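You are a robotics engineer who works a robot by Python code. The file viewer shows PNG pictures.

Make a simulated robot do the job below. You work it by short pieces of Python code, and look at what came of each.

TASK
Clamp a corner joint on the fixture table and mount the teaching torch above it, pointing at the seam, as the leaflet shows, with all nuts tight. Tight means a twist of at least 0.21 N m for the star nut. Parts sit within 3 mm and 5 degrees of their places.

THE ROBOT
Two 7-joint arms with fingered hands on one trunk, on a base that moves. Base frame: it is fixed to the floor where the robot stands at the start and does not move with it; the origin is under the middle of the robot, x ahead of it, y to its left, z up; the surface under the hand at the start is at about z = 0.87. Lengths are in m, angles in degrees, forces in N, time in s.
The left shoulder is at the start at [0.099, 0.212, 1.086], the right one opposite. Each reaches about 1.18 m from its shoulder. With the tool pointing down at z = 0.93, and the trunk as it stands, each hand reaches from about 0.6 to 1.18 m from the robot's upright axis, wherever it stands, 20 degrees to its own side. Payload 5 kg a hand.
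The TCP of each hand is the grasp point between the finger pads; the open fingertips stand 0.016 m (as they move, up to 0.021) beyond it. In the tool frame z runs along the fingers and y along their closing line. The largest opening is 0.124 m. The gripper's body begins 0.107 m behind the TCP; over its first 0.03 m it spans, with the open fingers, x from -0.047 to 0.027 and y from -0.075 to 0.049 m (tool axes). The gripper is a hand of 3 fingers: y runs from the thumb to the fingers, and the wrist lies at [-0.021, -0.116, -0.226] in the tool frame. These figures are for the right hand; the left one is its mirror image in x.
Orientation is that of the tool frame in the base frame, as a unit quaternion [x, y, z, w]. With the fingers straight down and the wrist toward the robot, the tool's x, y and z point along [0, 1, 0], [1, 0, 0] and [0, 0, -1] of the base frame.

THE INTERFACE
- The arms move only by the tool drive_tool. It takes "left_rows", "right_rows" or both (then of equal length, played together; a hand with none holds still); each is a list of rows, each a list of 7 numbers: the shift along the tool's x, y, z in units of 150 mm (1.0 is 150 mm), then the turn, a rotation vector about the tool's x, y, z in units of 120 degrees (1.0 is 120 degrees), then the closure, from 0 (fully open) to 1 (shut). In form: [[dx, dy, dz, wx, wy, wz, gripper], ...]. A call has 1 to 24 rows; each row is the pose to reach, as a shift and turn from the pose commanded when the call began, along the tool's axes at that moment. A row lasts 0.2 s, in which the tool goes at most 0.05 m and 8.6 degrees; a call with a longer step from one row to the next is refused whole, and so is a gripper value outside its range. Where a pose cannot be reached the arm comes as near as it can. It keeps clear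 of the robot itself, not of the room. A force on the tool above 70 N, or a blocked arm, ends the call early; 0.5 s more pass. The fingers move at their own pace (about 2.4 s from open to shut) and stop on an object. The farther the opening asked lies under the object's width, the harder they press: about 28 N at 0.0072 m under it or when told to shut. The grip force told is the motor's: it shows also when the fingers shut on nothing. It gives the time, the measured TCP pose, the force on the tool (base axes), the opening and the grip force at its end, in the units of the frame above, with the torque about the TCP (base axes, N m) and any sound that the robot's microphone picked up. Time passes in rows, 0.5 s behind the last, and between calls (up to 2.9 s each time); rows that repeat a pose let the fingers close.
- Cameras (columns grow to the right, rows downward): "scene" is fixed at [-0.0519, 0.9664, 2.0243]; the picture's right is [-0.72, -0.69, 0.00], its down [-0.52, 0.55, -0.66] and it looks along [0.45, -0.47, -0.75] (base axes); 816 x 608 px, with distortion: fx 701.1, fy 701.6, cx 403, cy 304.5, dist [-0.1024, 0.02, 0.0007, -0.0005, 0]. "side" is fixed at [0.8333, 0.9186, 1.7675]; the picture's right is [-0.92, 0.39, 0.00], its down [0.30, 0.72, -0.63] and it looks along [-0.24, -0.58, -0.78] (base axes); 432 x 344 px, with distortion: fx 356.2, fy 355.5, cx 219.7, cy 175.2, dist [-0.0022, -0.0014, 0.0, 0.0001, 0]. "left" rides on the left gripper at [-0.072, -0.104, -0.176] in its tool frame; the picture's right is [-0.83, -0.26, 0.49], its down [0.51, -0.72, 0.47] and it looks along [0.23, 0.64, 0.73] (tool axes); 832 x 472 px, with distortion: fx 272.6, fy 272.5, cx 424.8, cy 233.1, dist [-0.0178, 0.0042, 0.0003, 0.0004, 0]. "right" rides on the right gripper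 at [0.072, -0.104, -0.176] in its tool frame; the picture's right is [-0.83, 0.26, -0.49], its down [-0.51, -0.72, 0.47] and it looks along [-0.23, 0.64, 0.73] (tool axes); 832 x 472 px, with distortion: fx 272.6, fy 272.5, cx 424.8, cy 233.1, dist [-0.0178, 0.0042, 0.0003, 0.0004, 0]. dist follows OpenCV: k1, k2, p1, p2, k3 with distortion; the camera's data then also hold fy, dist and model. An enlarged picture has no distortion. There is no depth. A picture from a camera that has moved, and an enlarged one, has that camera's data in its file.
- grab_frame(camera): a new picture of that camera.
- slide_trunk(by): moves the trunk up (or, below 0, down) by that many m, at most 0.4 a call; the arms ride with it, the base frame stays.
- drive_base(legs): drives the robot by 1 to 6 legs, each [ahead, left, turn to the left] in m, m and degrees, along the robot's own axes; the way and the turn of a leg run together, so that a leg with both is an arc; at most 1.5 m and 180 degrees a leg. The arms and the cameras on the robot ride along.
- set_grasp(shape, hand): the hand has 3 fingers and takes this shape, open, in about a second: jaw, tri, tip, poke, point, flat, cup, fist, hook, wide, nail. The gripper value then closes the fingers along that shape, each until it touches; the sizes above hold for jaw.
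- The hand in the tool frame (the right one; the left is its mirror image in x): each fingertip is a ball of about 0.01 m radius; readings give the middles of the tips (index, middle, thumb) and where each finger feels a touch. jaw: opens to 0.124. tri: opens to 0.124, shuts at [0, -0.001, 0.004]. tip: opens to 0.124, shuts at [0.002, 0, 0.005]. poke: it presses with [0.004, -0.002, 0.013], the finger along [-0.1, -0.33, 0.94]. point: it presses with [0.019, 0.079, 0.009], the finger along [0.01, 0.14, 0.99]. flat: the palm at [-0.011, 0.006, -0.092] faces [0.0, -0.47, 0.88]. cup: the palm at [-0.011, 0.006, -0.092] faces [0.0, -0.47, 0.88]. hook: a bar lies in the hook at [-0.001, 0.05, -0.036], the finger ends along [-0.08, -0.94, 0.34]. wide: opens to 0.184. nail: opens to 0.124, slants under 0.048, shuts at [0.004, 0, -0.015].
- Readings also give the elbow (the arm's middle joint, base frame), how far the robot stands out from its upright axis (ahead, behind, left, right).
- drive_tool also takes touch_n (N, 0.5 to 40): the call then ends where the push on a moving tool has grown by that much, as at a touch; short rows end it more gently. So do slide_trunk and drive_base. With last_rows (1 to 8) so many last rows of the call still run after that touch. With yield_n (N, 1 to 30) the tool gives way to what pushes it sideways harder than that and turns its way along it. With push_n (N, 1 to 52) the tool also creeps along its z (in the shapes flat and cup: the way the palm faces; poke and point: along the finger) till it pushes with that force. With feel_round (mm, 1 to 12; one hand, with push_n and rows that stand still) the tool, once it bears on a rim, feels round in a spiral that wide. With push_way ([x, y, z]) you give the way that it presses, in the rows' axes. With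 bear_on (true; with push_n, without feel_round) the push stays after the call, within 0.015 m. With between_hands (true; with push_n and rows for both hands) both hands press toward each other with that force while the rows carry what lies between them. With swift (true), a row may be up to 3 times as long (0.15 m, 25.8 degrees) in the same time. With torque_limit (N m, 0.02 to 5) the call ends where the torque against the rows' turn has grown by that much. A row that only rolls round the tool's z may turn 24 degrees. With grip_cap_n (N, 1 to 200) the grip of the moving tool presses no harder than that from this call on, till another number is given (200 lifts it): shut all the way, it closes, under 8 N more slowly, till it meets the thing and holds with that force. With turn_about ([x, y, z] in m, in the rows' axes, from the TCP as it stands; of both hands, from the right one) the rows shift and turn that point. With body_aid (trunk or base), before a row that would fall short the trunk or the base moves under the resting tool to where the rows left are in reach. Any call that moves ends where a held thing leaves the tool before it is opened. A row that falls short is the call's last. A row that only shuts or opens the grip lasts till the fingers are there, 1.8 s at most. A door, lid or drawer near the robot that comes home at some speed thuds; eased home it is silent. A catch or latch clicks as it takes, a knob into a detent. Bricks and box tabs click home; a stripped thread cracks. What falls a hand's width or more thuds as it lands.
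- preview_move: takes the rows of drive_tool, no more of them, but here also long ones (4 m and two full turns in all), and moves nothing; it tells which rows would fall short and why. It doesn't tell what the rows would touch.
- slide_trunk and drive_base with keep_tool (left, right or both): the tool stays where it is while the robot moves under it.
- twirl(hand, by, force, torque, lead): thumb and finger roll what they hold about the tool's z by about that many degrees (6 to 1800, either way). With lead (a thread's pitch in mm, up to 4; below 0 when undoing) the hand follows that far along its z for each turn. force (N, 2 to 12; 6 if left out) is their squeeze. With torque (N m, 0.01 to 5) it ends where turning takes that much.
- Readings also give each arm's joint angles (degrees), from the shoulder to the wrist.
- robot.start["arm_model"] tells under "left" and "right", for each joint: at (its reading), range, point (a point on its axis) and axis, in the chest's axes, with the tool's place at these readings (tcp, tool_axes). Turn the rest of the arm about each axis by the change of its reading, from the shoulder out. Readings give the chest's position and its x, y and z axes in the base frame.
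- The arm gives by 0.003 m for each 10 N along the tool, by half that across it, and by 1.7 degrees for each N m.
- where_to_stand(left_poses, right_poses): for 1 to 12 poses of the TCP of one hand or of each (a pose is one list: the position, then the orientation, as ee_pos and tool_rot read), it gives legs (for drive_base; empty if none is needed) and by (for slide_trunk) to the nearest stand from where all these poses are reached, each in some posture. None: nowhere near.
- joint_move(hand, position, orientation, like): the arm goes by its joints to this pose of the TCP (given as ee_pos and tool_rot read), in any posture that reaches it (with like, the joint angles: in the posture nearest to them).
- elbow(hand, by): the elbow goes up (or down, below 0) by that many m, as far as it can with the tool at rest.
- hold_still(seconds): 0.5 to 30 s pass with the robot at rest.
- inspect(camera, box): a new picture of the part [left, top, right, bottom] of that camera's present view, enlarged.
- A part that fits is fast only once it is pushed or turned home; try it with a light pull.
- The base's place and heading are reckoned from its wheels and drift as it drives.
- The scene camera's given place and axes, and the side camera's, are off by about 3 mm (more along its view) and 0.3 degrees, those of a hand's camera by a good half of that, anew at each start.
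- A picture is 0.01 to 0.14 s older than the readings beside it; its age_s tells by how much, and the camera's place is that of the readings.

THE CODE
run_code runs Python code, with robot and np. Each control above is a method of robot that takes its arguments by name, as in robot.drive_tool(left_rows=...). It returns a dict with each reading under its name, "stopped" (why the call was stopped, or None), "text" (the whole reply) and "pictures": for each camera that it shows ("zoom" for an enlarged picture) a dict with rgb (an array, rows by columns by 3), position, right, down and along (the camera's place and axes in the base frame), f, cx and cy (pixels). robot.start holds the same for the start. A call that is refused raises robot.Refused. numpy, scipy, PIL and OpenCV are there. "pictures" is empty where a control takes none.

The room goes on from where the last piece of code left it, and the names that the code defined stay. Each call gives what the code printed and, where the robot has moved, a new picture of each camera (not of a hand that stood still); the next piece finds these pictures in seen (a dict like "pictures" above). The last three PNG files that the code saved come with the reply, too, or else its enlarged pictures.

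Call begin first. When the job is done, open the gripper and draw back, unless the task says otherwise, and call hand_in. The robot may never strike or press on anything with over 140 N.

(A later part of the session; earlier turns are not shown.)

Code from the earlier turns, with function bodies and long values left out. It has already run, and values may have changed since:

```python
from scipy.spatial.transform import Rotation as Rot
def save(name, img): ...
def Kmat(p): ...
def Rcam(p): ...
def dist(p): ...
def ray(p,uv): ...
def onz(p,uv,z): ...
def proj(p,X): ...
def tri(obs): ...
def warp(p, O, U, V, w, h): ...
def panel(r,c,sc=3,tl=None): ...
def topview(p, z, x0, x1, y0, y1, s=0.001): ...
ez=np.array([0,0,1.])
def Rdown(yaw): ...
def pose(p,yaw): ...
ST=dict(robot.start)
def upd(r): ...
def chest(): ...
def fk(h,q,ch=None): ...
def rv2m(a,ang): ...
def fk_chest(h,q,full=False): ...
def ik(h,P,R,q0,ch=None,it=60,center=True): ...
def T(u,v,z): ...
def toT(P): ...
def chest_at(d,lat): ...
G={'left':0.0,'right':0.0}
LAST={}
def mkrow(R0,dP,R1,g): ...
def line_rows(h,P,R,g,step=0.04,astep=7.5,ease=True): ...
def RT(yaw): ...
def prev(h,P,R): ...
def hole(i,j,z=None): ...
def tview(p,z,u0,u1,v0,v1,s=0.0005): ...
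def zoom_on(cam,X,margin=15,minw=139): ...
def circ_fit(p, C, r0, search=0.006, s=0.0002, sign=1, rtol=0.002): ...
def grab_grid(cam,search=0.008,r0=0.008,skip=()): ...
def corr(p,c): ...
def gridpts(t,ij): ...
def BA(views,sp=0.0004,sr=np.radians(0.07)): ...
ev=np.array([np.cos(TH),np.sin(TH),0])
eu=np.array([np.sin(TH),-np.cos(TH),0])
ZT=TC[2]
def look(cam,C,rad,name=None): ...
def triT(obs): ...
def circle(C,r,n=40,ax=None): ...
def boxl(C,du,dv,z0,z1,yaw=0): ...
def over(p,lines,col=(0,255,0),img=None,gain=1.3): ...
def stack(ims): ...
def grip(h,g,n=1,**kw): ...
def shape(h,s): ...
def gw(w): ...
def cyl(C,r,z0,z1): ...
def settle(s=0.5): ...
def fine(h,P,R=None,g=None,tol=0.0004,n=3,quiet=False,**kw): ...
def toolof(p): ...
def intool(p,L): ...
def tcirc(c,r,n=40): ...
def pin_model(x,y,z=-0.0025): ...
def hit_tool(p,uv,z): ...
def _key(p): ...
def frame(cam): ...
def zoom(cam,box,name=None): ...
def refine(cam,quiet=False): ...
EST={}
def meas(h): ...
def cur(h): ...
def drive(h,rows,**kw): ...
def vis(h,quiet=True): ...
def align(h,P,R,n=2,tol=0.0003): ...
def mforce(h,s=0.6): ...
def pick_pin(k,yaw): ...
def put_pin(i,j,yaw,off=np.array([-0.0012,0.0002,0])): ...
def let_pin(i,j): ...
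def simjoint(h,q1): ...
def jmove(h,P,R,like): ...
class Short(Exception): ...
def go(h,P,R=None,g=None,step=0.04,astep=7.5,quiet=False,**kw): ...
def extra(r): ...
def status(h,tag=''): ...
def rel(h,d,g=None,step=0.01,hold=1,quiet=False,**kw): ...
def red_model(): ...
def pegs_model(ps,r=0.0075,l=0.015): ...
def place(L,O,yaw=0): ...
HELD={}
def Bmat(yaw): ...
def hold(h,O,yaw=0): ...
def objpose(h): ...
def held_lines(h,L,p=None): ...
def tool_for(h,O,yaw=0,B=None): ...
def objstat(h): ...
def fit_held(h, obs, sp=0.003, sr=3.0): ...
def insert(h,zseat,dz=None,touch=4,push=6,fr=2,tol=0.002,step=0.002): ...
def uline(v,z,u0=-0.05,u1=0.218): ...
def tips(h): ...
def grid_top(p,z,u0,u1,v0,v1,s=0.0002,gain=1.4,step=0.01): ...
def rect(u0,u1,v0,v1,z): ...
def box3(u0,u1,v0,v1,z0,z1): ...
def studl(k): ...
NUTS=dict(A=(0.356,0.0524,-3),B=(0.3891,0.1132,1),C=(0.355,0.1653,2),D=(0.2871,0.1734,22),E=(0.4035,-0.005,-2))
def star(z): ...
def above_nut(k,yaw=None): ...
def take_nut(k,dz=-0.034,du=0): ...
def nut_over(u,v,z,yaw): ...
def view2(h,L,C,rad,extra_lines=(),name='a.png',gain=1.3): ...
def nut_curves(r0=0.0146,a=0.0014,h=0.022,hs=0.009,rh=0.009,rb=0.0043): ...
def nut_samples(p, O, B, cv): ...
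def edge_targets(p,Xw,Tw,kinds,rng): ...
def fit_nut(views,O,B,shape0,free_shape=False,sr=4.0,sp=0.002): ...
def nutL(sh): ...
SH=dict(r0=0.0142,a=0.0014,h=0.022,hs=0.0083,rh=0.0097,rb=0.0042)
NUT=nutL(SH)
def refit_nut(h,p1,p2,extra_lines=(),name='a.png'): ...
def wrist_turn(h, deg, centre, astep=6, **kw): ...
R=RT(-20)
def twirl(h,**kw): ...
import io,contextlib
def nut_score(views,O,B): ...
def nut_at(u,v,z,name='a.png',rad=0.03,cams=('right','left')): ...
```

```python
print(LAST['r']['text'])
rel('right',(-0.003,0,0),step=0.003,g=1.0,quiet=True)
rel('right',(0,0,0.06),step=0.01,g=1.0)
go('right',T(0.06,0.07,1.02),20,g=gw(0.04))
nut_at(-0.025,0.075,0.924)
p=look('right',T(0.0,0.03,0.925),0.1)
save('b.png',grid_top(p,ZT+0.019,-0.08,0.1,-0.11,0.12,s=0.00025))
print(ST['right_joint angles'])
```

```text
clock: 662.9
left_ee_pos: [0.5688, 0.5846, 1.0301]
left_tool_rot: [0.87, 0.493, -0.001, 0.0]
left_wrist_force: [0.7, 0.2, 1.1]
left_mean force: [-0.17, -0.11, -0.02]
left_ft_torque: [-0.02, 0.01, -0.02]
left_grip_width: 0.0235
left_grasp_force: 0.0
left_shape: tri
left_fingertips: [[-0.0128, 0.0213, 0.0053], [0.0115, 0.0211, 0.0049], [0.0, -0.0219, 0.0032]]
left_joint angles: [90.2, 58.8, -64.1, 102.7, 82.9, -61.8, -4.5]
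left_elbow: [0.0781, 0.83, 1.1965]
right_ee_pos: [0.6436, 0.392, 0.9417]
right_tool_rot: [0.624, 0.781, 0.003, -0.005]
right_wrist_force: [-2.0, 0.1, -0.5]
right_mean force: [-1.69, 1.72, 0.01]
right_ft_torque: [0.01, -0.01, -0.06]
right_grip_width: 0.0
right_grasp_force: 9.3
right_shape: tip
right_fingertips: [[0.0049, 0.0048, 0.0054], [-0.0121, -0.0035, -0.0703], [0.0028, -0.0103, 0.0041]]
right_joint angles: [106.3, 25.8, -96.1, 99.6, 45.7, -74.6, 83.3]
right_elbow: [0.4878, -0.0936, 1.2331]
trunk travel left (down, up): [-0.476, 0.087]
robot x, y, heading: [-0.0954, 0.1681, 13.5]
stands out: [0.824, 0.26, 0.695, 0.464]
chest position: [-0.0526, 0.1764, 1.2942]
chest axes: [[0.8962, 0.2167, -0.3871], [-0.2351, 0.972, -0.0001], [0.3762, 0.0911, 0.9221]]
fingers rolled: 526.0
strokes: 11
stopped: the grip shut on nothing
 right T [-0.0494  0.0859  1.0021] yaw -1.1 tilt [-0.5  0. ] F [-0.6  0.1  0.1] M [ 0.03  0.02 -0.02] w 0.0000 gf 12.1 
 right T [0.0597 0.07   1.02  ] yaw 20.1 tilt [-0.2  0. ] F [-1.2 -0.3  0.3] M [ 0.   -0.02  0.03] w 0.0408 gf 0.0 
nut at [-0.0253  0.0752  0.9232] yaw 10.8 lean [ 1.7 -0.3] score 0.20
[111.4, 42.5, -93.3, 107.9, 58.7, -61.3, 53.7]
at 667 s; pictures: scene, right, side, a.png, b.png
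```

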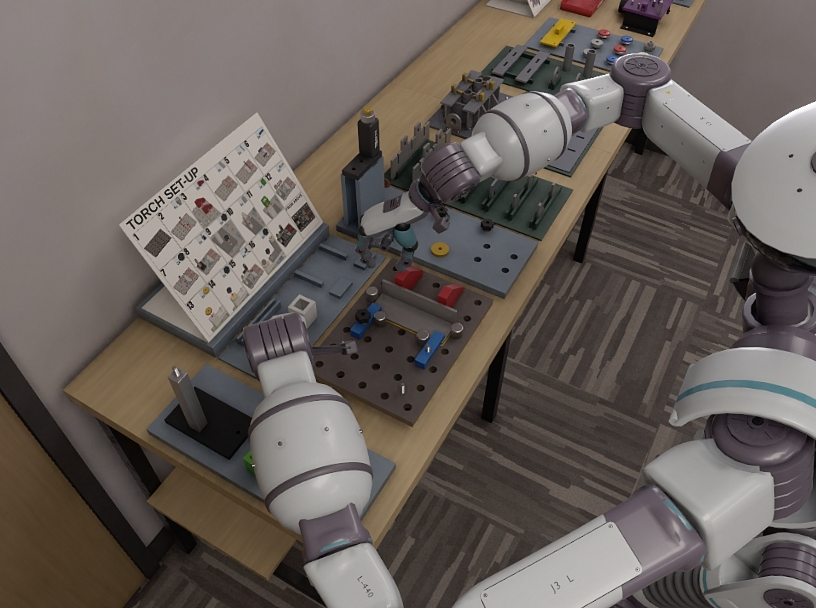

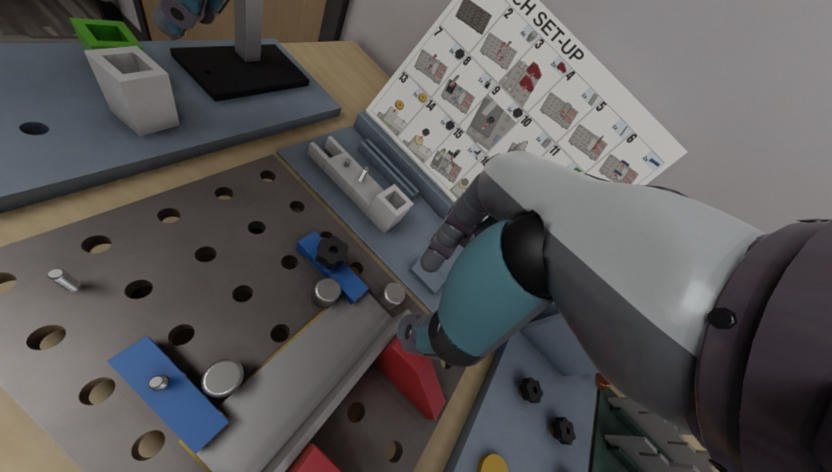

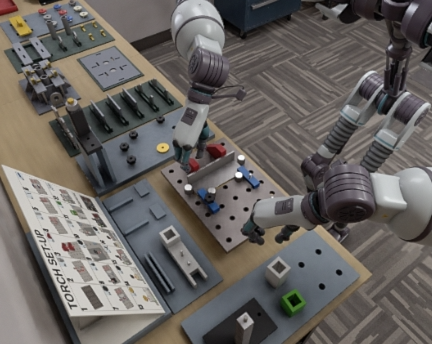

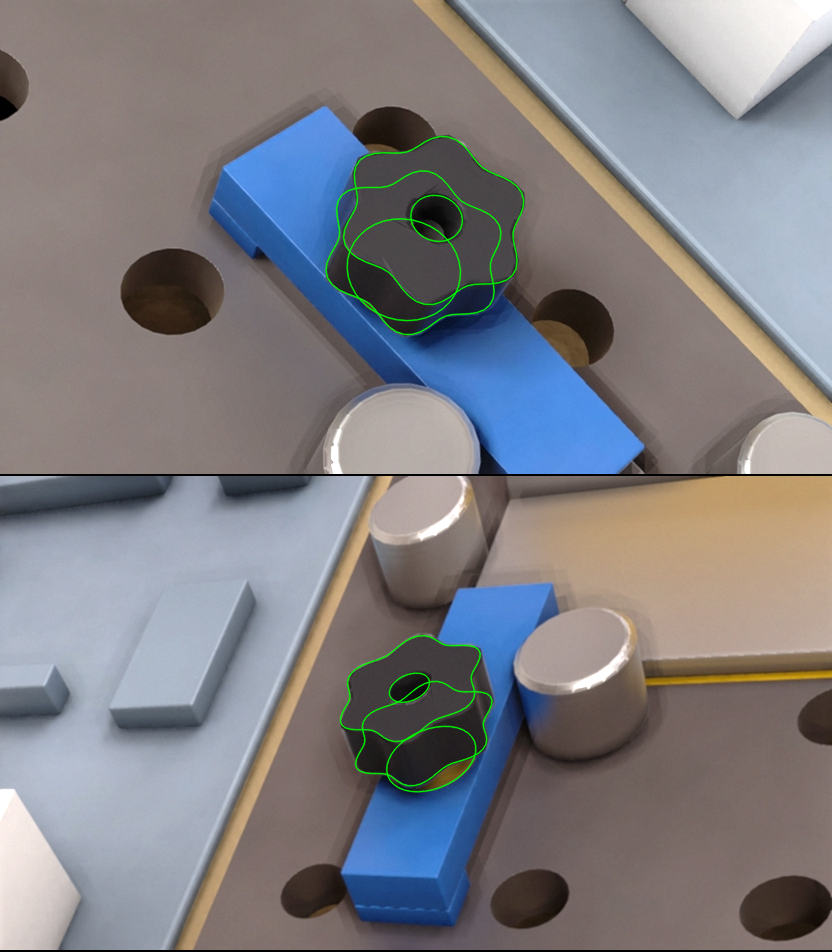

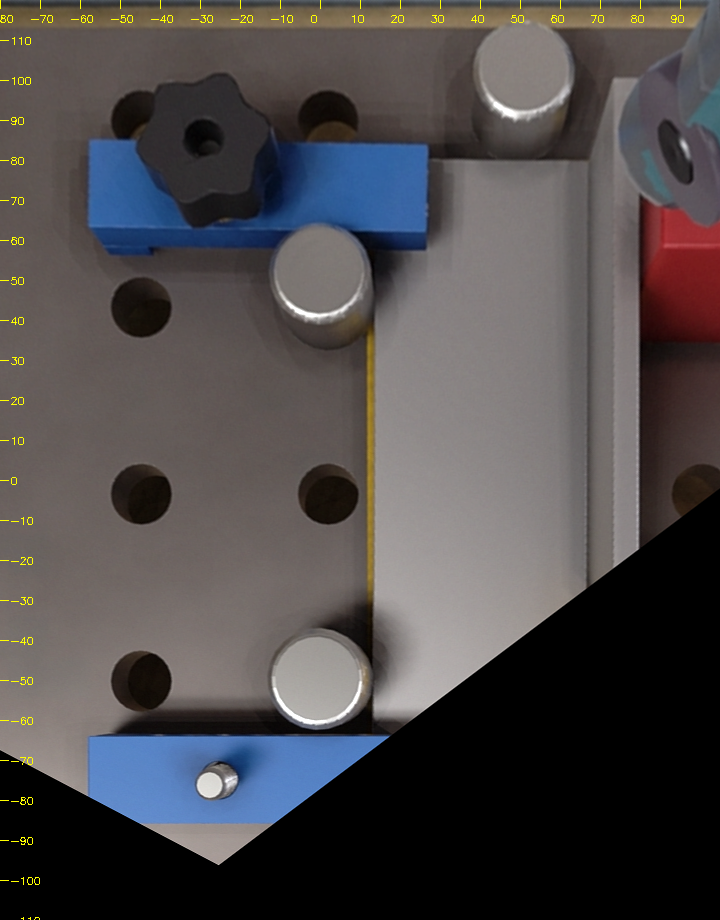

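```python
def wrench(h,n=4):
    Fs=[];Ms=[]
    for k in range(n):
        r=settle(0.5);Fs.append(r.get(h+'_mean force',r[h+'_wrist_force']));Ms.append(r[h+'_ft_torque'])
        s=[l for l in r['text'].split('\n') if 'sound' in l or 'hear' in l]
        if s:print(s)
    F=np.mean(Fs,0);M=np.mean(Ms,0)
    return np.array([F@eu,F@ev,F[2]]),np.array([M@eu,M@ev,M[2]])
def grip_nut(h,u,v,zb,yaw,cap=26,zo=0.0205,open_w=0.04):
    R=RT(yaw);tgt=T(u,v,0)-R@np.array([0,0.002,0])
    go(h,tgt+ez*(zb+0.075),R,g=gw(open_w),quiet=True);align(h,tgt+ez*(zb+0.05),R)
    r=rel(h,(0,0,zo-0.05),step=0.003,touch_n=3,quiet=True)
    if r['stopped']:status(h);print(r.get(h+'_touch'));raise Short()
    F0,M0=wrench(h,6)
    grip(h,1.0,4,grip_cap_n=cap);print(ST[h+'_fingertips'],LAST['r'].get(h+'_touch'))
    for k in range(2):
        F,M=wrench(h,1);d=(F-F0)*np.array([0.00018,0.00018,0.0003])
        if np.linalg.norm(F-F0)<1.5:break
        rel(h,np.clip(d,-0.002,0.002),quiet=True)
    F,M=wrench(h,3);print('gripped F',F-F0,'M',M-M0);status(h)
    return F0,M0
def twist(h,u,v,F0,M0,n=4):
    F,M=wrench(h,n);c=np.array([u,v,0])-toT(cur(h)[0]);F=F-F0
    return (M-M0)[2]-(c[0]*F[1]-c[1]*F[0]),F
def turn_step(h,u,v,deg,**kw):
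    P0,R0=cur(h);n=int(np.ceil(abs(deg)/kw.pop('astep',2)));rows=[];c=T(u,v,P0[2]);dz=kw.pop('dz',0)
    for k in range(1,n+1):
        Q=Rot.from_rotvec(-ez*np.radians(deg*k/n)).as_matrix()
        rows.append(mkrow(R0,c+Q@(P0-c)-P0+ez*dz*k/n,Q@R0,G[h]))
    r=drive(h,rows+rows[-1:],**kw);extra(r)
    if 'out of reach' in r['text']:raise Short()
    return r
shape('right','tri')
F0,M0=grip_nut('right',-0.025,0.075,0.9235,100.8)
tot=0
for k in range(6):
    turn_step('right',-0.025,0.075,2);tot+=2
    t,F=twist('right',-0.025,0.075,F0,M0);print(tot,'twist %.3f'%t,F)
    if t>0.27:break
nut_at(-0.025,0.075,0.9235)
```

```text
aligned right T [-0.0219  0.0752  0.9735] yaw 100.6 tilt [-0.  -0.1] F [ 0.4 -0.2  0.6] M [0.02 0.03 0.  ] w 0.0398 gf 0.1 
[[0.012, 0.0218, 0.0053], [-0.0127, 0.0218, 0.0057], [0.0019, -0.0186, 0.0027]] [[0.008, 0.0153, 0.0052], [-0.0084, 0.0169, 0.0044], [-0.0005, -0.0121, 0.0028]]
gripped F [ 0.0842 -0.1322  0.09  ] M [ 0.0027  0.0251 -0.06  ]
 right T [-0.0219  0.0752  0.944 ] yaw 100.6 tilt [-0.  -0.1] F [-0.2  0.   0. ] M [-0.01  0.04 -0.07] w 0.0218 gf 25.8 
2 twist 0.025 [ 0.6811 -0.8606 -0.1242]
4 twist 0.061 [-0.0019 -1.9646  0.0033]
6 twist 0.132 [ 0.2491 -0.9527  0.1233]
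8 twist 0.230 [ 0.3501 -0.8874  0.0808]
10 twist 0.319 [-0.0506 -0.4647  0.2558]
nut at [-0.0283  0.0716  0.9232] yaw 20.5 lean [ 7.  10.1] score 0.07
at 695 s; pictures: scene, right, side, a.png
```

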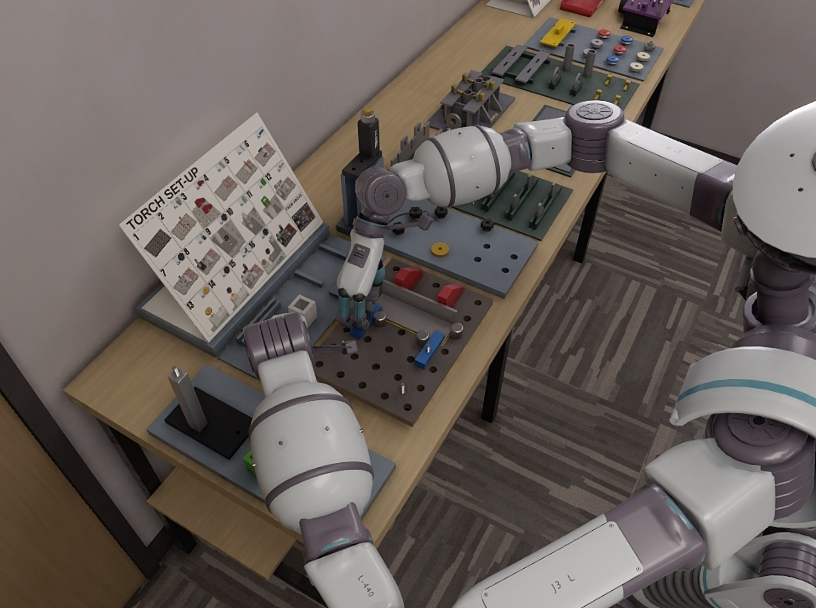

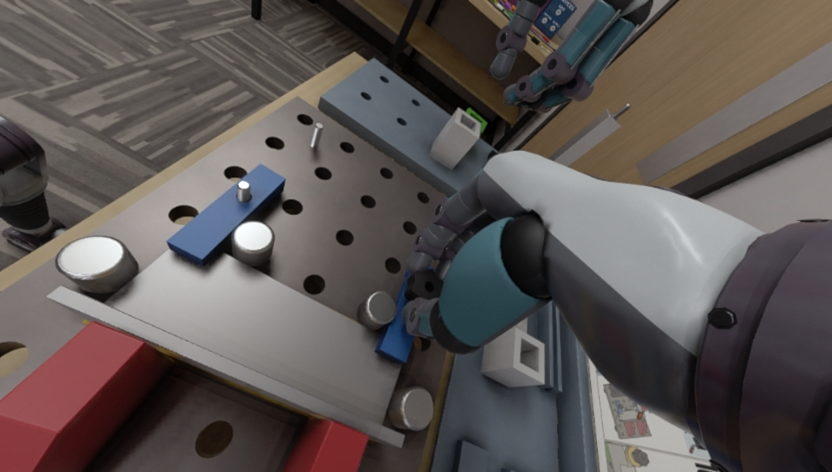

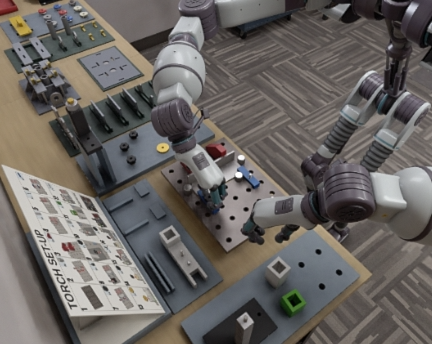

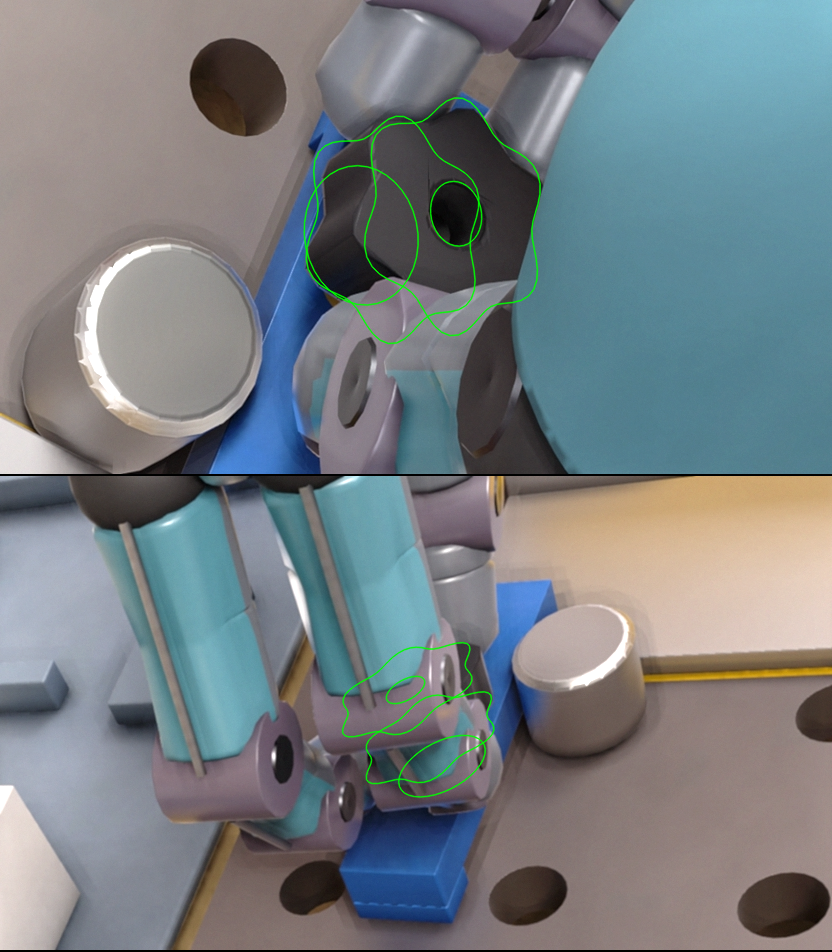

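```python
t,F=twist('right',-0.025,0.075,F0,M0,6);print('twist %.3f'%t,F,LAST['r'].get('right_touch'))
turn_step('right',-0.025,0.075,-5)
grip('right',gw(0.04),3);rel('right',(0,0,0.06),step=0.01,quiet=True)
go('right',T(0.06,0.07,1.02),20)
nut_at(-0.025,0.075,0.9235)
```

```text
twist 0.314 [ 0.0945 -0.2721  0.1117] [[0.0072, 0.0151, 0.0039], [-0.0081, 0.0171, 0.005], [-0.0011, -0.0117, 0.0033]]
 right T [0.0602 0.0704 1.0203] yaw 19.7 tilt [-0.2  0. ] F [-0.1  0.7 -1.1] M [0.02 0.   0.02] w 0.0406 gf 0.1 
nut at [-0.0253  0.0752  0.9233] yaw 10.3 lean [ 1.5 -0.4] score 0.20
at 705 s; pictures: scene, right, side, a.png
```

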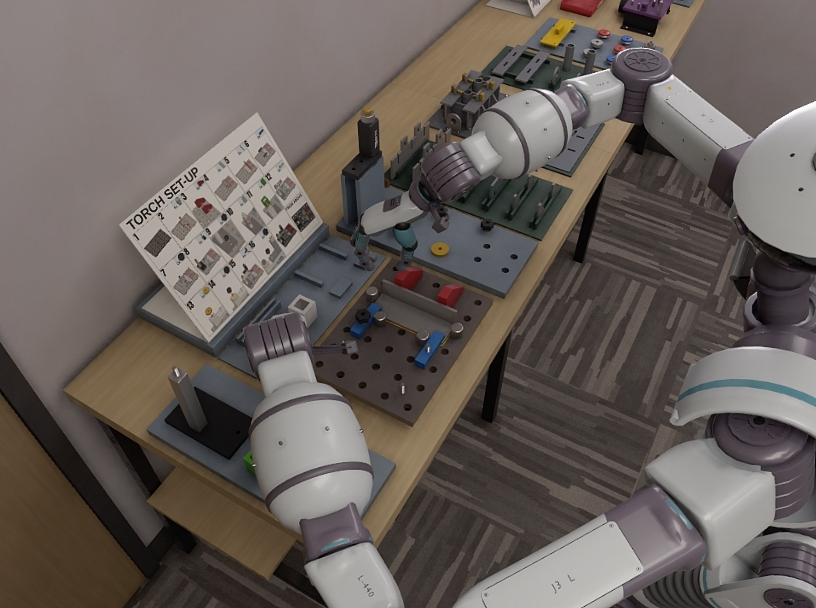

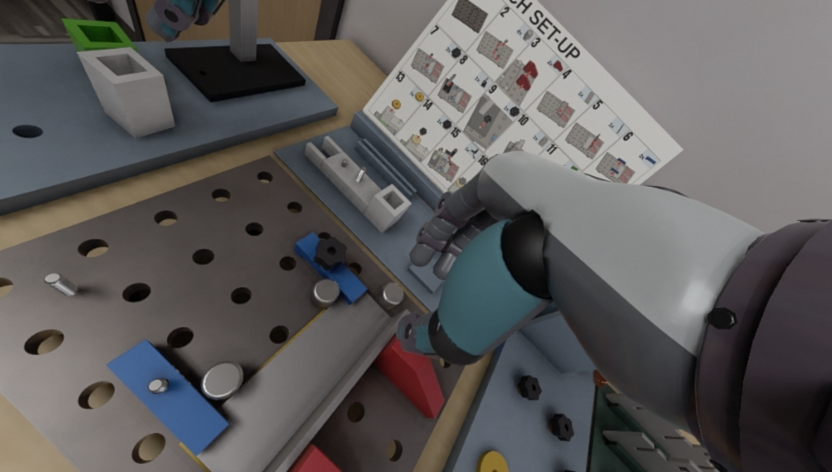

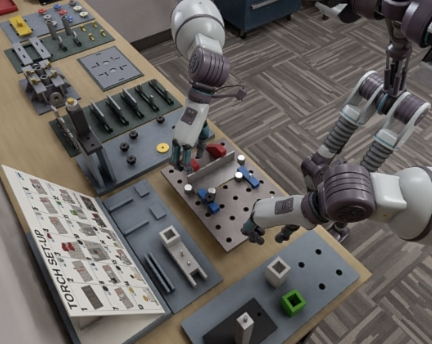

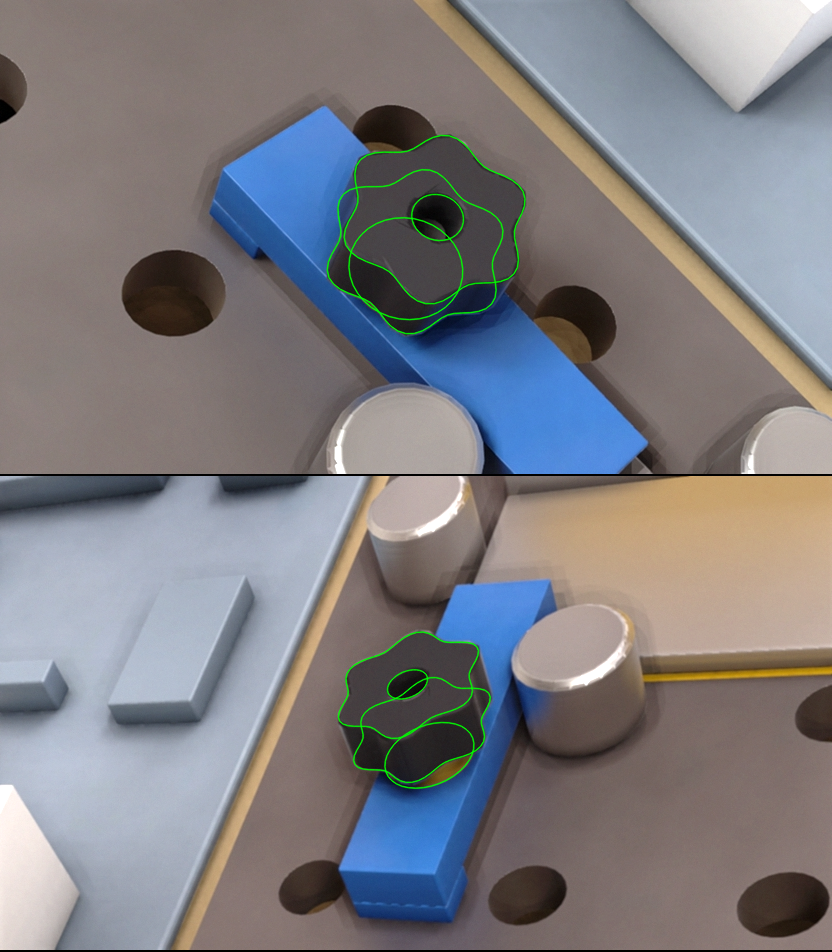

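```python
def above_nut(k,yaw=None):
    u,v,a=NUTS[k];R=RT(a if yaw is None else yaw);tgt=T(u,v,0)-R@np.array([0.002,-0.0004,0])
    go('right',tgt+ez*1.02,R,g=gw(0.044),quiet=True);vis('right')
    go('right',tgt+ez*0.925,R,quiet=True)
    p=look('right',T(u,v,0.885),0.03)
    # nut place in this very picture, at known height
    O1,B1,_=fit_nut([p],T(u,v,0.8692),Bmat(a),SH,sr=3);O1,B1,_=fit_nut([p],O1,B1,SH,sr=3)
    top=O1+B1[:,2]*0.022;X=onz(p,proj(p,top),0.8913)[0]
    P,Rr=toolof(p);d=X-(P+Rr@np.array([0.002,-0.0004,0]));d=np.array([d@eu,d@ev,0.8905-P[2]]);print('to go',d)
    save('b.png',over(p,[O1+l@B1.T for l in NUT],gain=1.8))
    assert np.abs(d[:2]).max()<0.004
    return d,Bmat(0).T@B1
def take_nut(k,yaw=None):
    d,Bt=above_nut(k,yaw)
    rel('right',(d[0],d[1],0),quiet=True)
    r=rel('right',(0,0,d[2]),step=0.003,touch_n=3,quiet=True);assert not r['stopped']
    grip('right',1.0,3,grip_cap_n=12);status('right');print(ST['right_fingertips'],LAST['r'].get('right_touch'))
    assert 0.02<ST['right_grip_width']<0.03
    P,R=cur('right');ty=np.degrees(np.arctan2(R[:,1]@-eu,R[:,1]@ev))
    HELD['right']=(np.array([0.0028,-0.0003,0.021]),R.T@Bmat(ty+3))
    rel('right',(0,0,0.012),step=0.003,quiet=True);rel('right',(0,0,0.12),step=0.02,quiet=True)
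shape('right','tip')
take_nut('E')
go('left',T(-0.27,0.0,1.03),-45,quiet=True)
P,R=nut_over(-0.025,-0.075,1.0,100);go('right',P,R,step=0.03)
P,R=nut_over(-0.025,-0.075,0.946,100);align('right',P,R);objstat('right');print(ST['right_joint angles'])
p1,p2=view2('right',NUT,T(-0.025,-0.075,0.955),0.03,studl(1),gain=1.8);refit_nut('right',p1,p2,studl(1))
```

```text
nut fit: n 90 median res mm 0.05
nut fit: n 90 median res mm 0.05
to go [ 0.0001  0.0011 -0.0336]
 right T [ 0.4055 -0.0038  0.891 ] yaw -2.0 tilt [ 0.1 -0. ] F [ 0.1  0.4 -0.1] M [0.   0.   0.02] w 0.0268 gf 11.5 
[[0.0021, 0.0224, 0.0049], [-0.0132, -0.0041, -0.0679], [0.0005, -0.0246, 0.0027]] [[0.0012, 0.0149, 0.0049], None, [0.0035, -0.0156, 0.0028]]
 right T [-0.0256 -0.0724  1.0213] yaw 100.0 tilt [-0.1 -0.1] F [-0.1  0.1 -0.7] M [ 0.02 -0.    0.03] w 0.0255 gf 12.7 
aligned right T [-0.0266 -0.0721  0.9668] yaw 99.8 tilt [0.2 0.2] F [-0.4  0.6 -1.1] M [-0.01  0.02  0.01] w 0.0255 gf 12.0 
  obj [-0.0258 -0.0747  0.9458] yaw 102.84 up leans (u,v) [-0.19 -0.11]
[106.9, 38.2, -94.0, 105.8, 106.4, -53.9, -40.6]
nut fit: n 124 median res mm 0.17
nut fit: n 126 median res mm 0.17
  obj [-0.0277 -0.0759  0.946 ] yaw 103.83 up leans (u,v) [3.7  5.04]
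  in tool [0.0037 0.0019 0.0209]
at 725 s; pictures: scene, right, left, side, b.png, a.png
```

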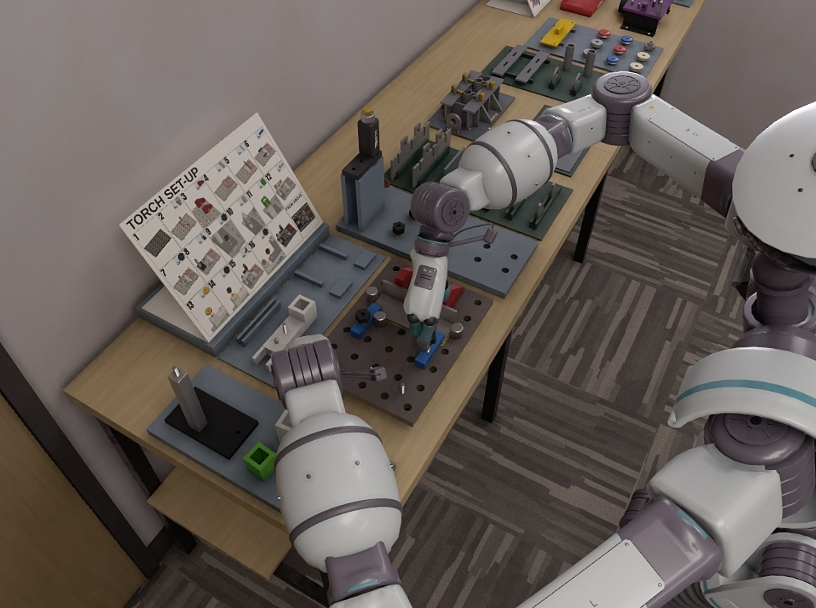

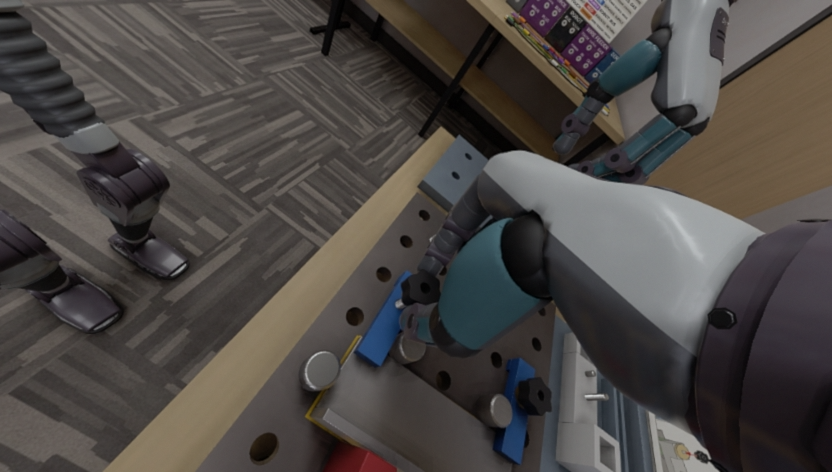

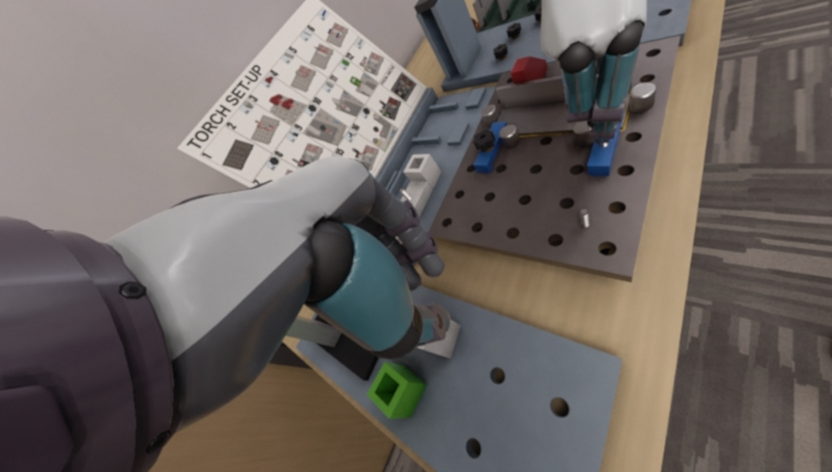

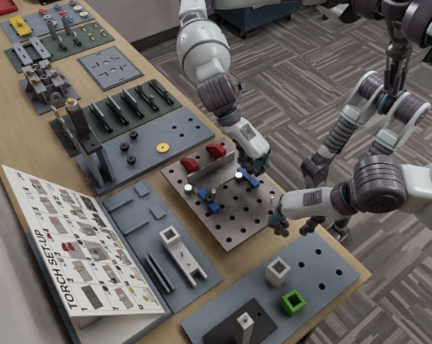

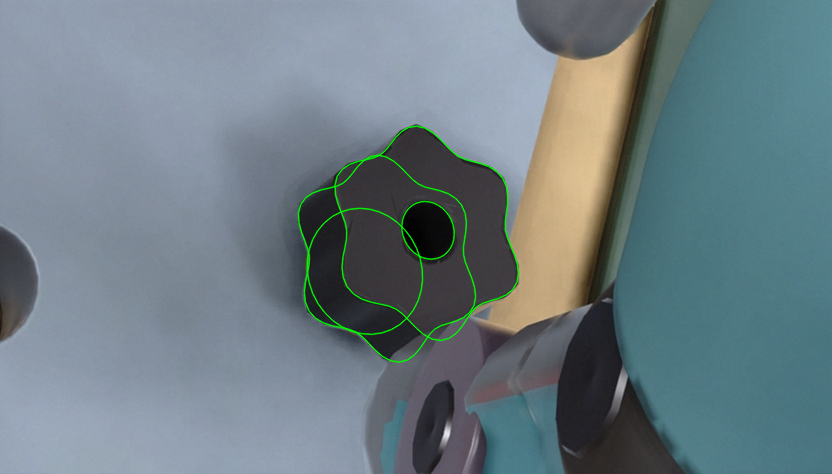

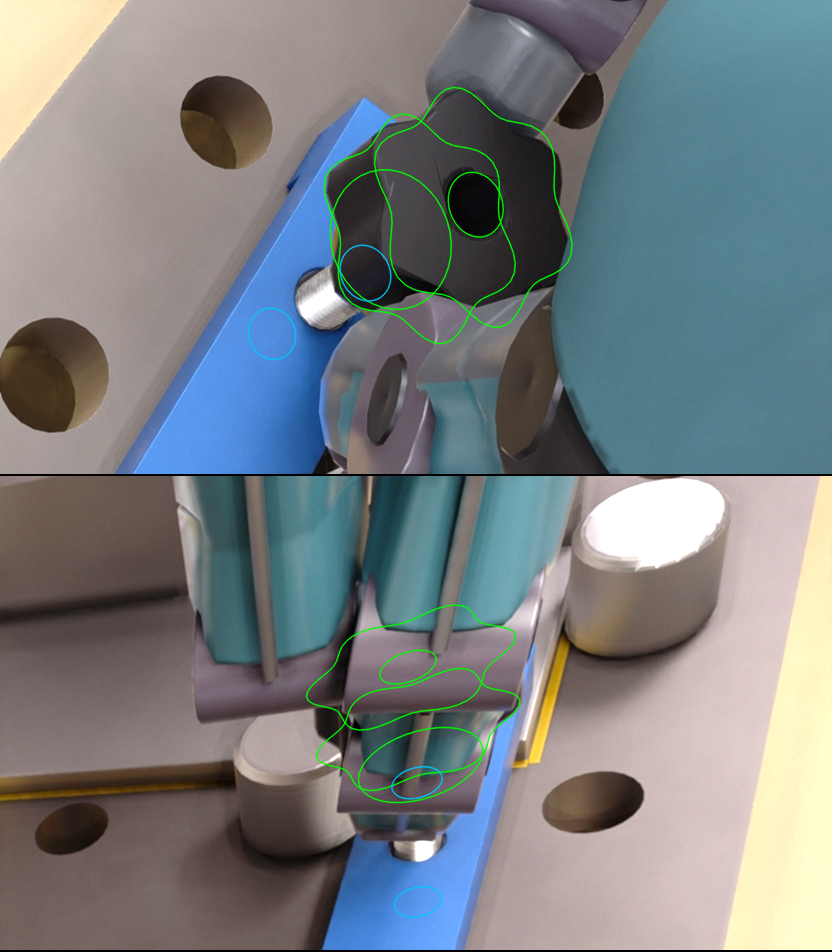

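```python
def reset_nut():
    P,R=cur('right');ty=np.degrees(np.arctan2(R[:,1]@-eu,R[:,1]@ev))
    HELD['right']=(np.array([0.0028,-0.0003,0.021]),RT(ty).T@Bmat(ty))
reset_nut()
P,R=nut_over(-0.025,-0.075,0.946,40);go('right',P,R);align('right',P,R);objstat('right');print(ST['right_joint angles'])
p1,p2=view2('right',NUT,T(-0.025,-0.075,0.955),0.03,studl(1),gain=1.8);refit_nut('right',p1,p2,studl(1))
```

```text
right T [-0.0228 -0.0731  0.9664] yaw 40.0 tilt [ 0.1 -0. ] F [-0.4  0.9 -0.3] M [-0.01 -0.03 -0.02] w 0.0257 gf 11.4 
aligned right T [-0.0231 -0.073   0.9681] yaw 40.0 tilt [-0.1  0.3] F [ 0.2 -0.6 -0.4] M [-0.   -0.02  0.02] w 0.0257 gf 12.2 
  obj [-0.0251 -0.075   0.9471] yaw 40.02 up leans (u,v) [ 0.08 -0.28]
[108.6, 41.1, -97.6, 122.9, 52.6, -57.3, 52.5]
nut fit: n 197 median res mm 0.12
nut fit: n 196 median res mm 0.12
  obj [-0.0249 -0.0757  0.9485] yaw 33.96 up leans (u,v) [0.64 0.8 ]
  in tool [ 0.0031 -0.001   0.0196]
at 730 s; pictures: scene, right, side, a.png
```

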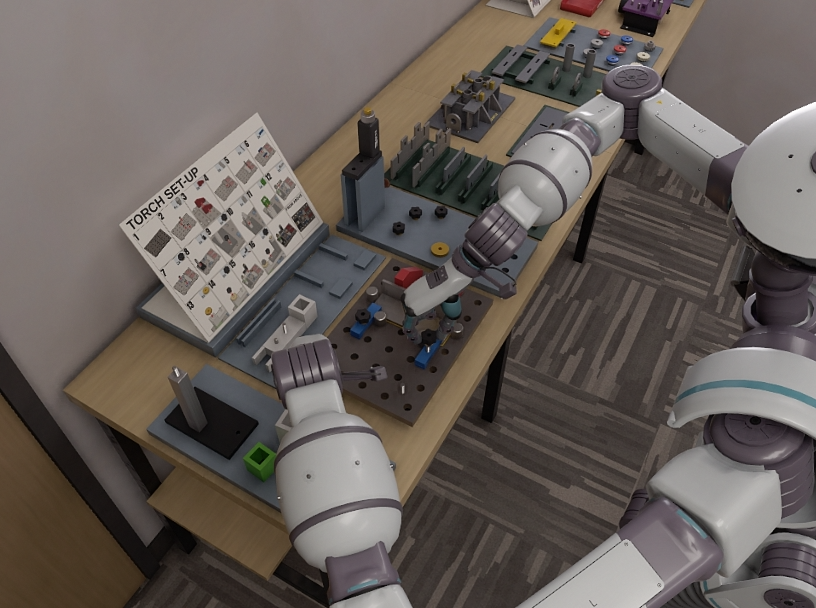

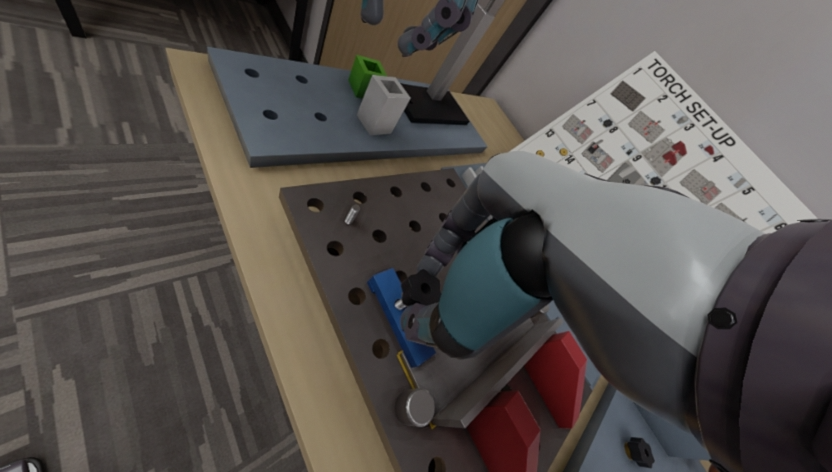

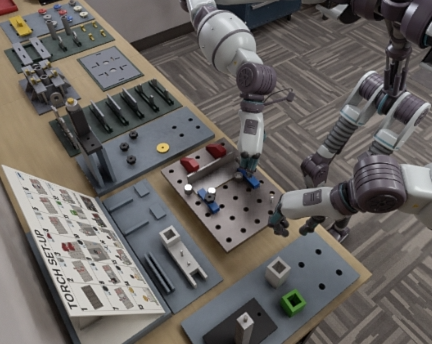

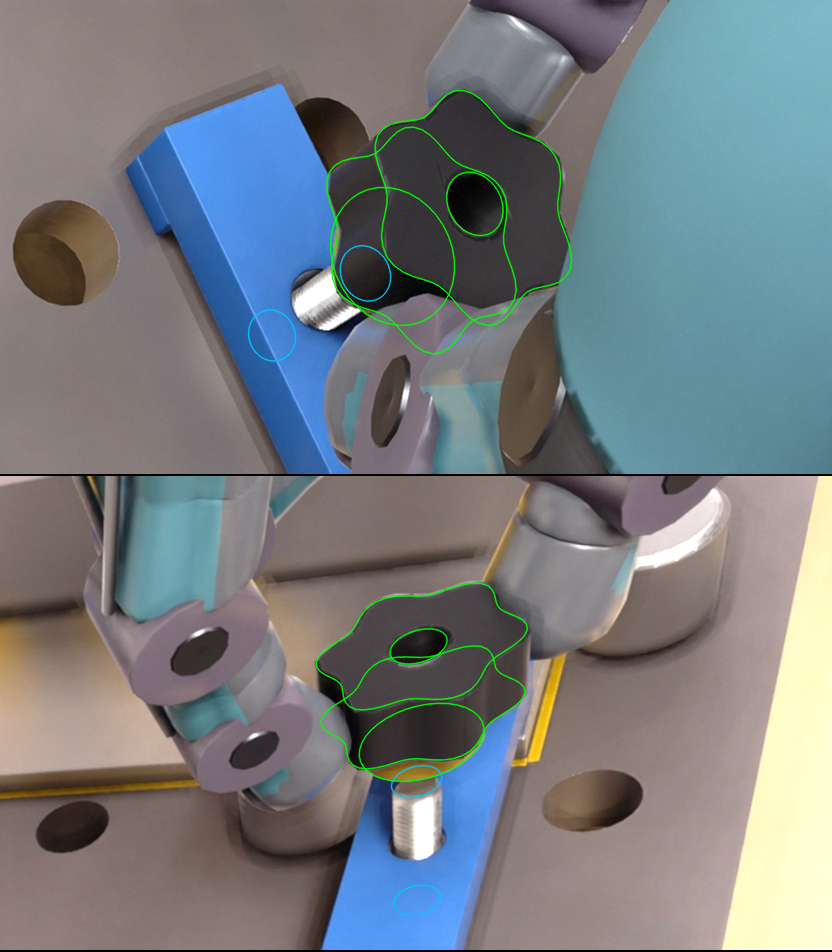

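```python
def nut_on(u,v,ztop,zthread,yaw0,yaw1):
    P,R=nut_over(u,v,ztop+0.005,yaw0);go('right',P,R,quiet=True);align('right',P,R);objstat('right')
    r=rel('right',(0,0,zthread-ztop-0.005-0.003),step=0.001,touch_n=2.5);vis('right');objstat('right');print(mforce('right'))
    if objpose('right')[0][2]>zthread+0.002:return False
    F=mforce('right')
    if F[2]<1.0:rel('right',(0,0,-0.0008),quiet=True)
    F=mforce('right');print(F);rel('right',(np.clip(F[0]*0.0002,-0.001,0.001),np.clip(F[1]*0.0002,-0.001,0.001),0),quiet=True)
    turn_step('right',u,v,yaw0-yaw1,astep=5,dz=-0.002*(yaw0-yaw1)/360,torque_limit=0.2);vis('right');status('right');objstat('right')
    F=mforce('right');print(F)
    return True
ok=nut_on(-0.025,-0.075,0.9387,0.9276,90,40);print(ok)
if ok:nut_at(-0.025,-0.075,0.927)
```

```text
aligned right T [-0.0257 -0.0725  0.9633] yaw 90.1 tilt [-0.5  1.1] F [-0.3  0.3  0. ] M [ 0.02 -0.01  0.02] w 0.0256 gf 12.3 
  obj [-0.0249 -0.0752  0.9437] yaw 84.00 up leans (u,v) [-0.01 -0.03]
 right T [-0.0262 -0.0717  0.947 ] yaw 90.2 tilt [-0.3  1.1] F [ 0.1  0.2 -2.2] M [ 0.02 -0.04 -0.04] w 0.0253 gf 9.0 STOP: stopped in row 18 (right hand): the force on the tool changed by as much as was asked; the comm
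  obj [-0.0253 -0.0746  0.9276] yaw 84.16 up leans (u,v) [ 0.01 -0.  ]
[-1.3693  0.3363 -1.95  ]
[-0.3931  0.0347  1.84  ]
 right T [-0.0228 -0.0722  0.9474] yaw 39.8 tilt [0.7 1.1] F [-4.   0.1  0. ] M [ 0.05 -0.    0.04] w 0.0239 gf 11.8 
  obj [-0.0243 -0.0745  0.9278] yaw 33.70 up leans (u,v) [-0.12 -0.08]
[-3.7639 -0.0642 -0.46  ]
True
nut at [-0.0257 -0.0751  0.9272] yaw 29.9 lean [1.8 0.3] score 0.18
at 743 s; pictures: scene, right, side, a.png
```

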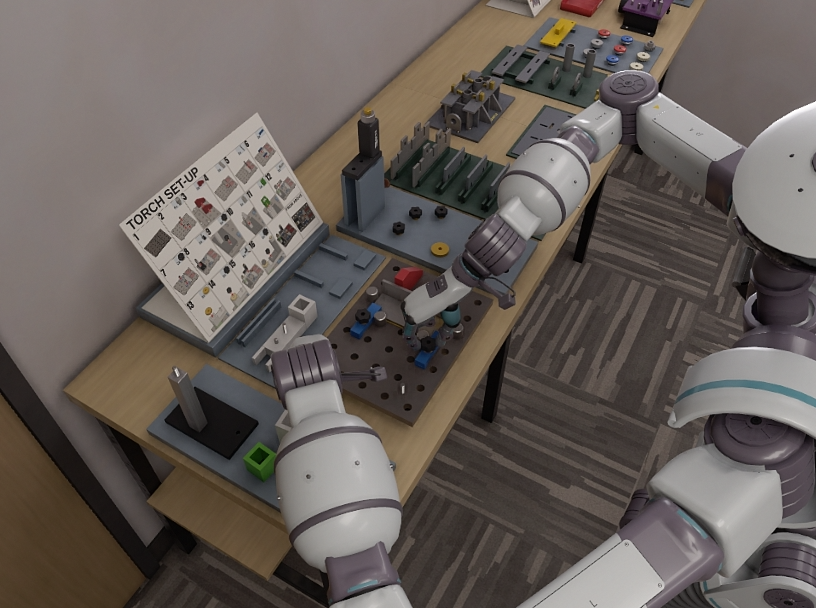

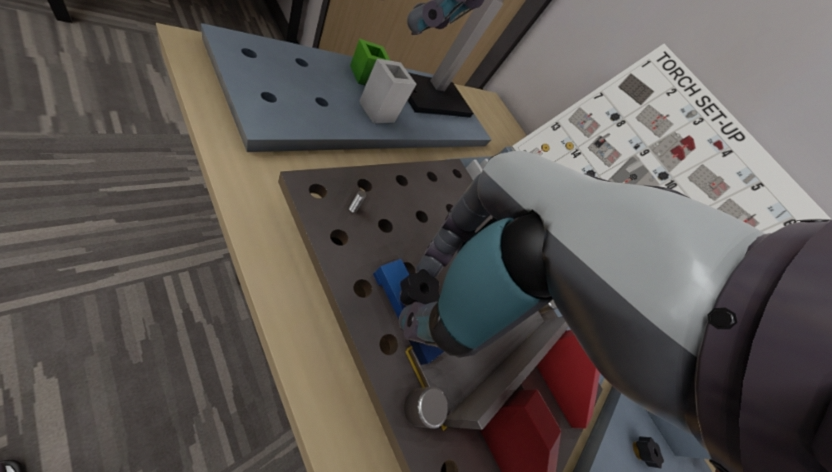

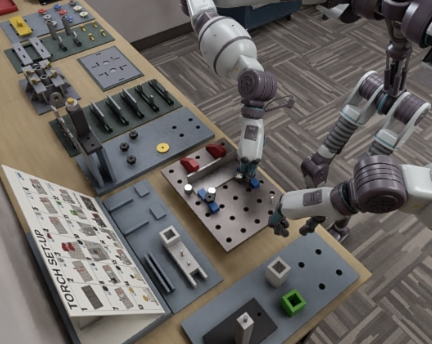

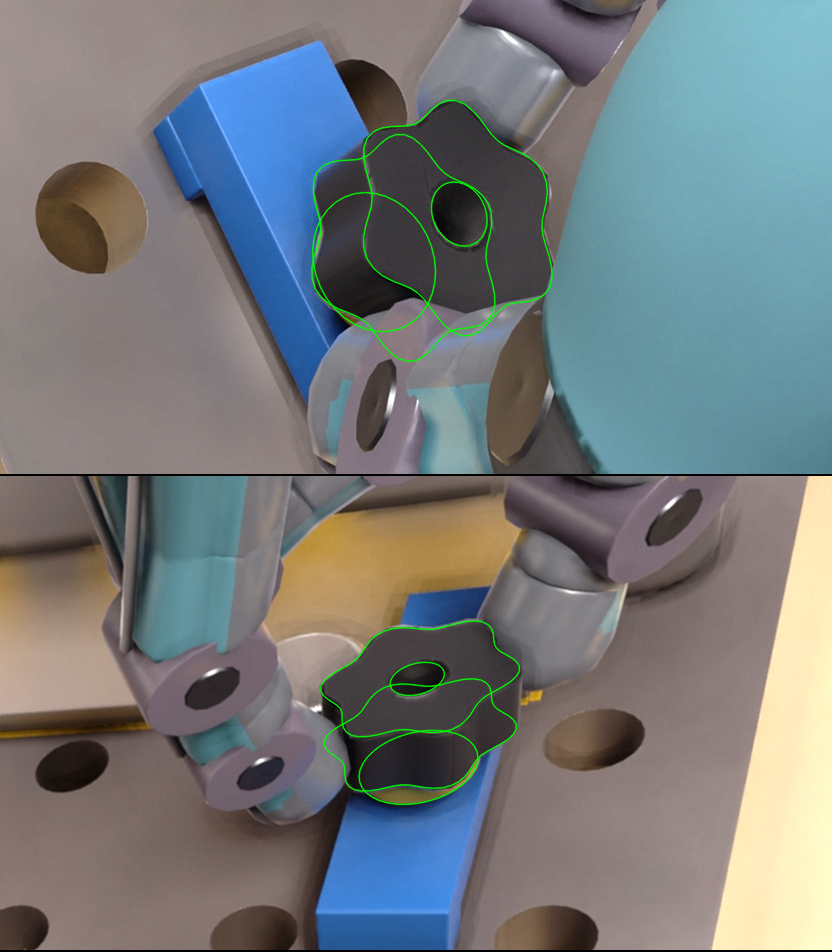

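```python
u,v=-0.025,-0.075
vis('right');status('right');status('left')
print(nut_at(u,v,0.927))
```

```text
right T [-0.0228 -0.0722  0.9473] yaw 39.8 tilt [0.7 1.2] F [-3.1 -0.3  0.9] M [-0.01  0.03  0.03] w 0.0237 gf 11.7 
 left T [-0.27   -0.0001  1.0298] yaw -44.7 tilt [ 0.1 -0.1] F [ 0.3 -0.4 -0.1] M [-0.01  0.02  0.02] w 0.0235 gf 0.1 
nut at [-0.0257 -0.0751  0.9272] yaw 29.9 lean [1.7 0.3] score 0.18
(array([-0.0257, -0.0751,  0.9272]), np.float64(29.933698265040206))
at 743 s; pictures: a.png
```

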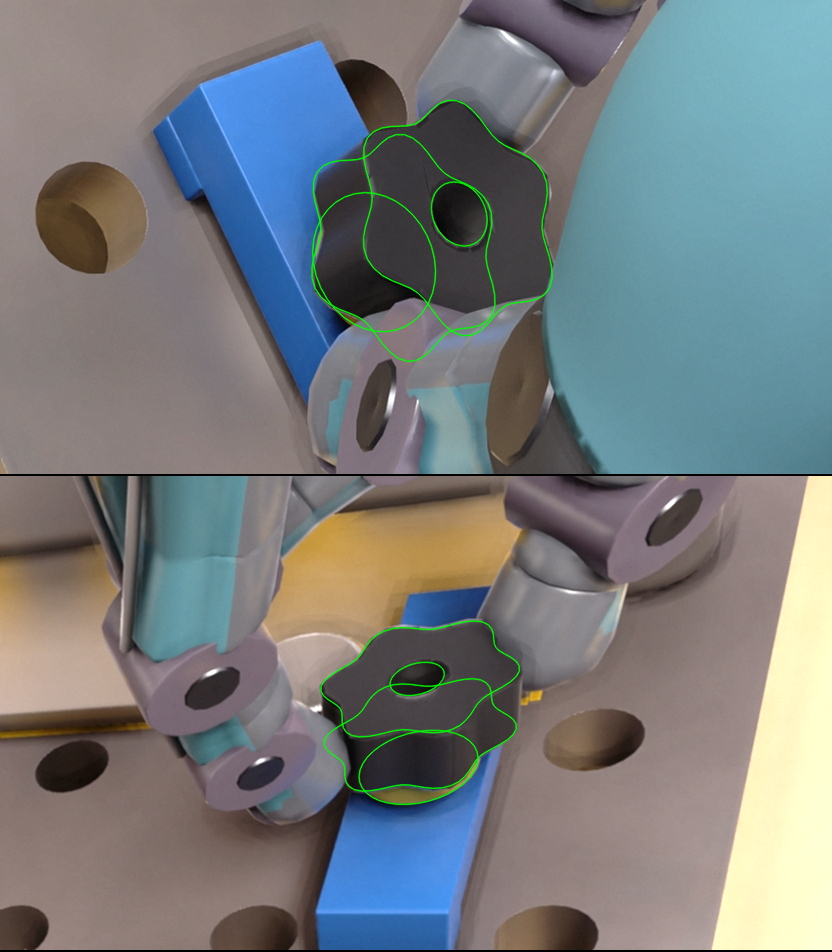

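```python
R=RT(40); go('right',T(u,v,0.947)-R@np.array([0.002,-0.0004,0]),R,step=0.001)
twirl('right',by=360,force=8,torque=0.1,lead=1.5)
print(nut_at(u,v,0.9255))
```

```text
right T [-0.0237 -0.0734  0.947 ] yaw 40.0 tilt [-0.  0.] F [-1.7  1.6  1.3] M [0.07 0.03 0.04] w 0.0237 gf 11.8 
   >> fingers rolled: 365.0 | strokes: 10
 right T [-0.0224 -0.0743  0.9453] yaw 40.2 tilt [ 0.  -0.2] F [ 0.2 -0.  -0.2] M [-0.03 -0.    0.02] w 0.0225 gf 0.0 
nut at [-0.0255 -0.0751  0.9253] yaw 30.6 lean [1.2 0.2] score 0.18
(array([-0.0255, -0.0751,  0.9253]), np.float64(30.617697052149385))
at 764 s; pictures: scene, right, side, a.png
```

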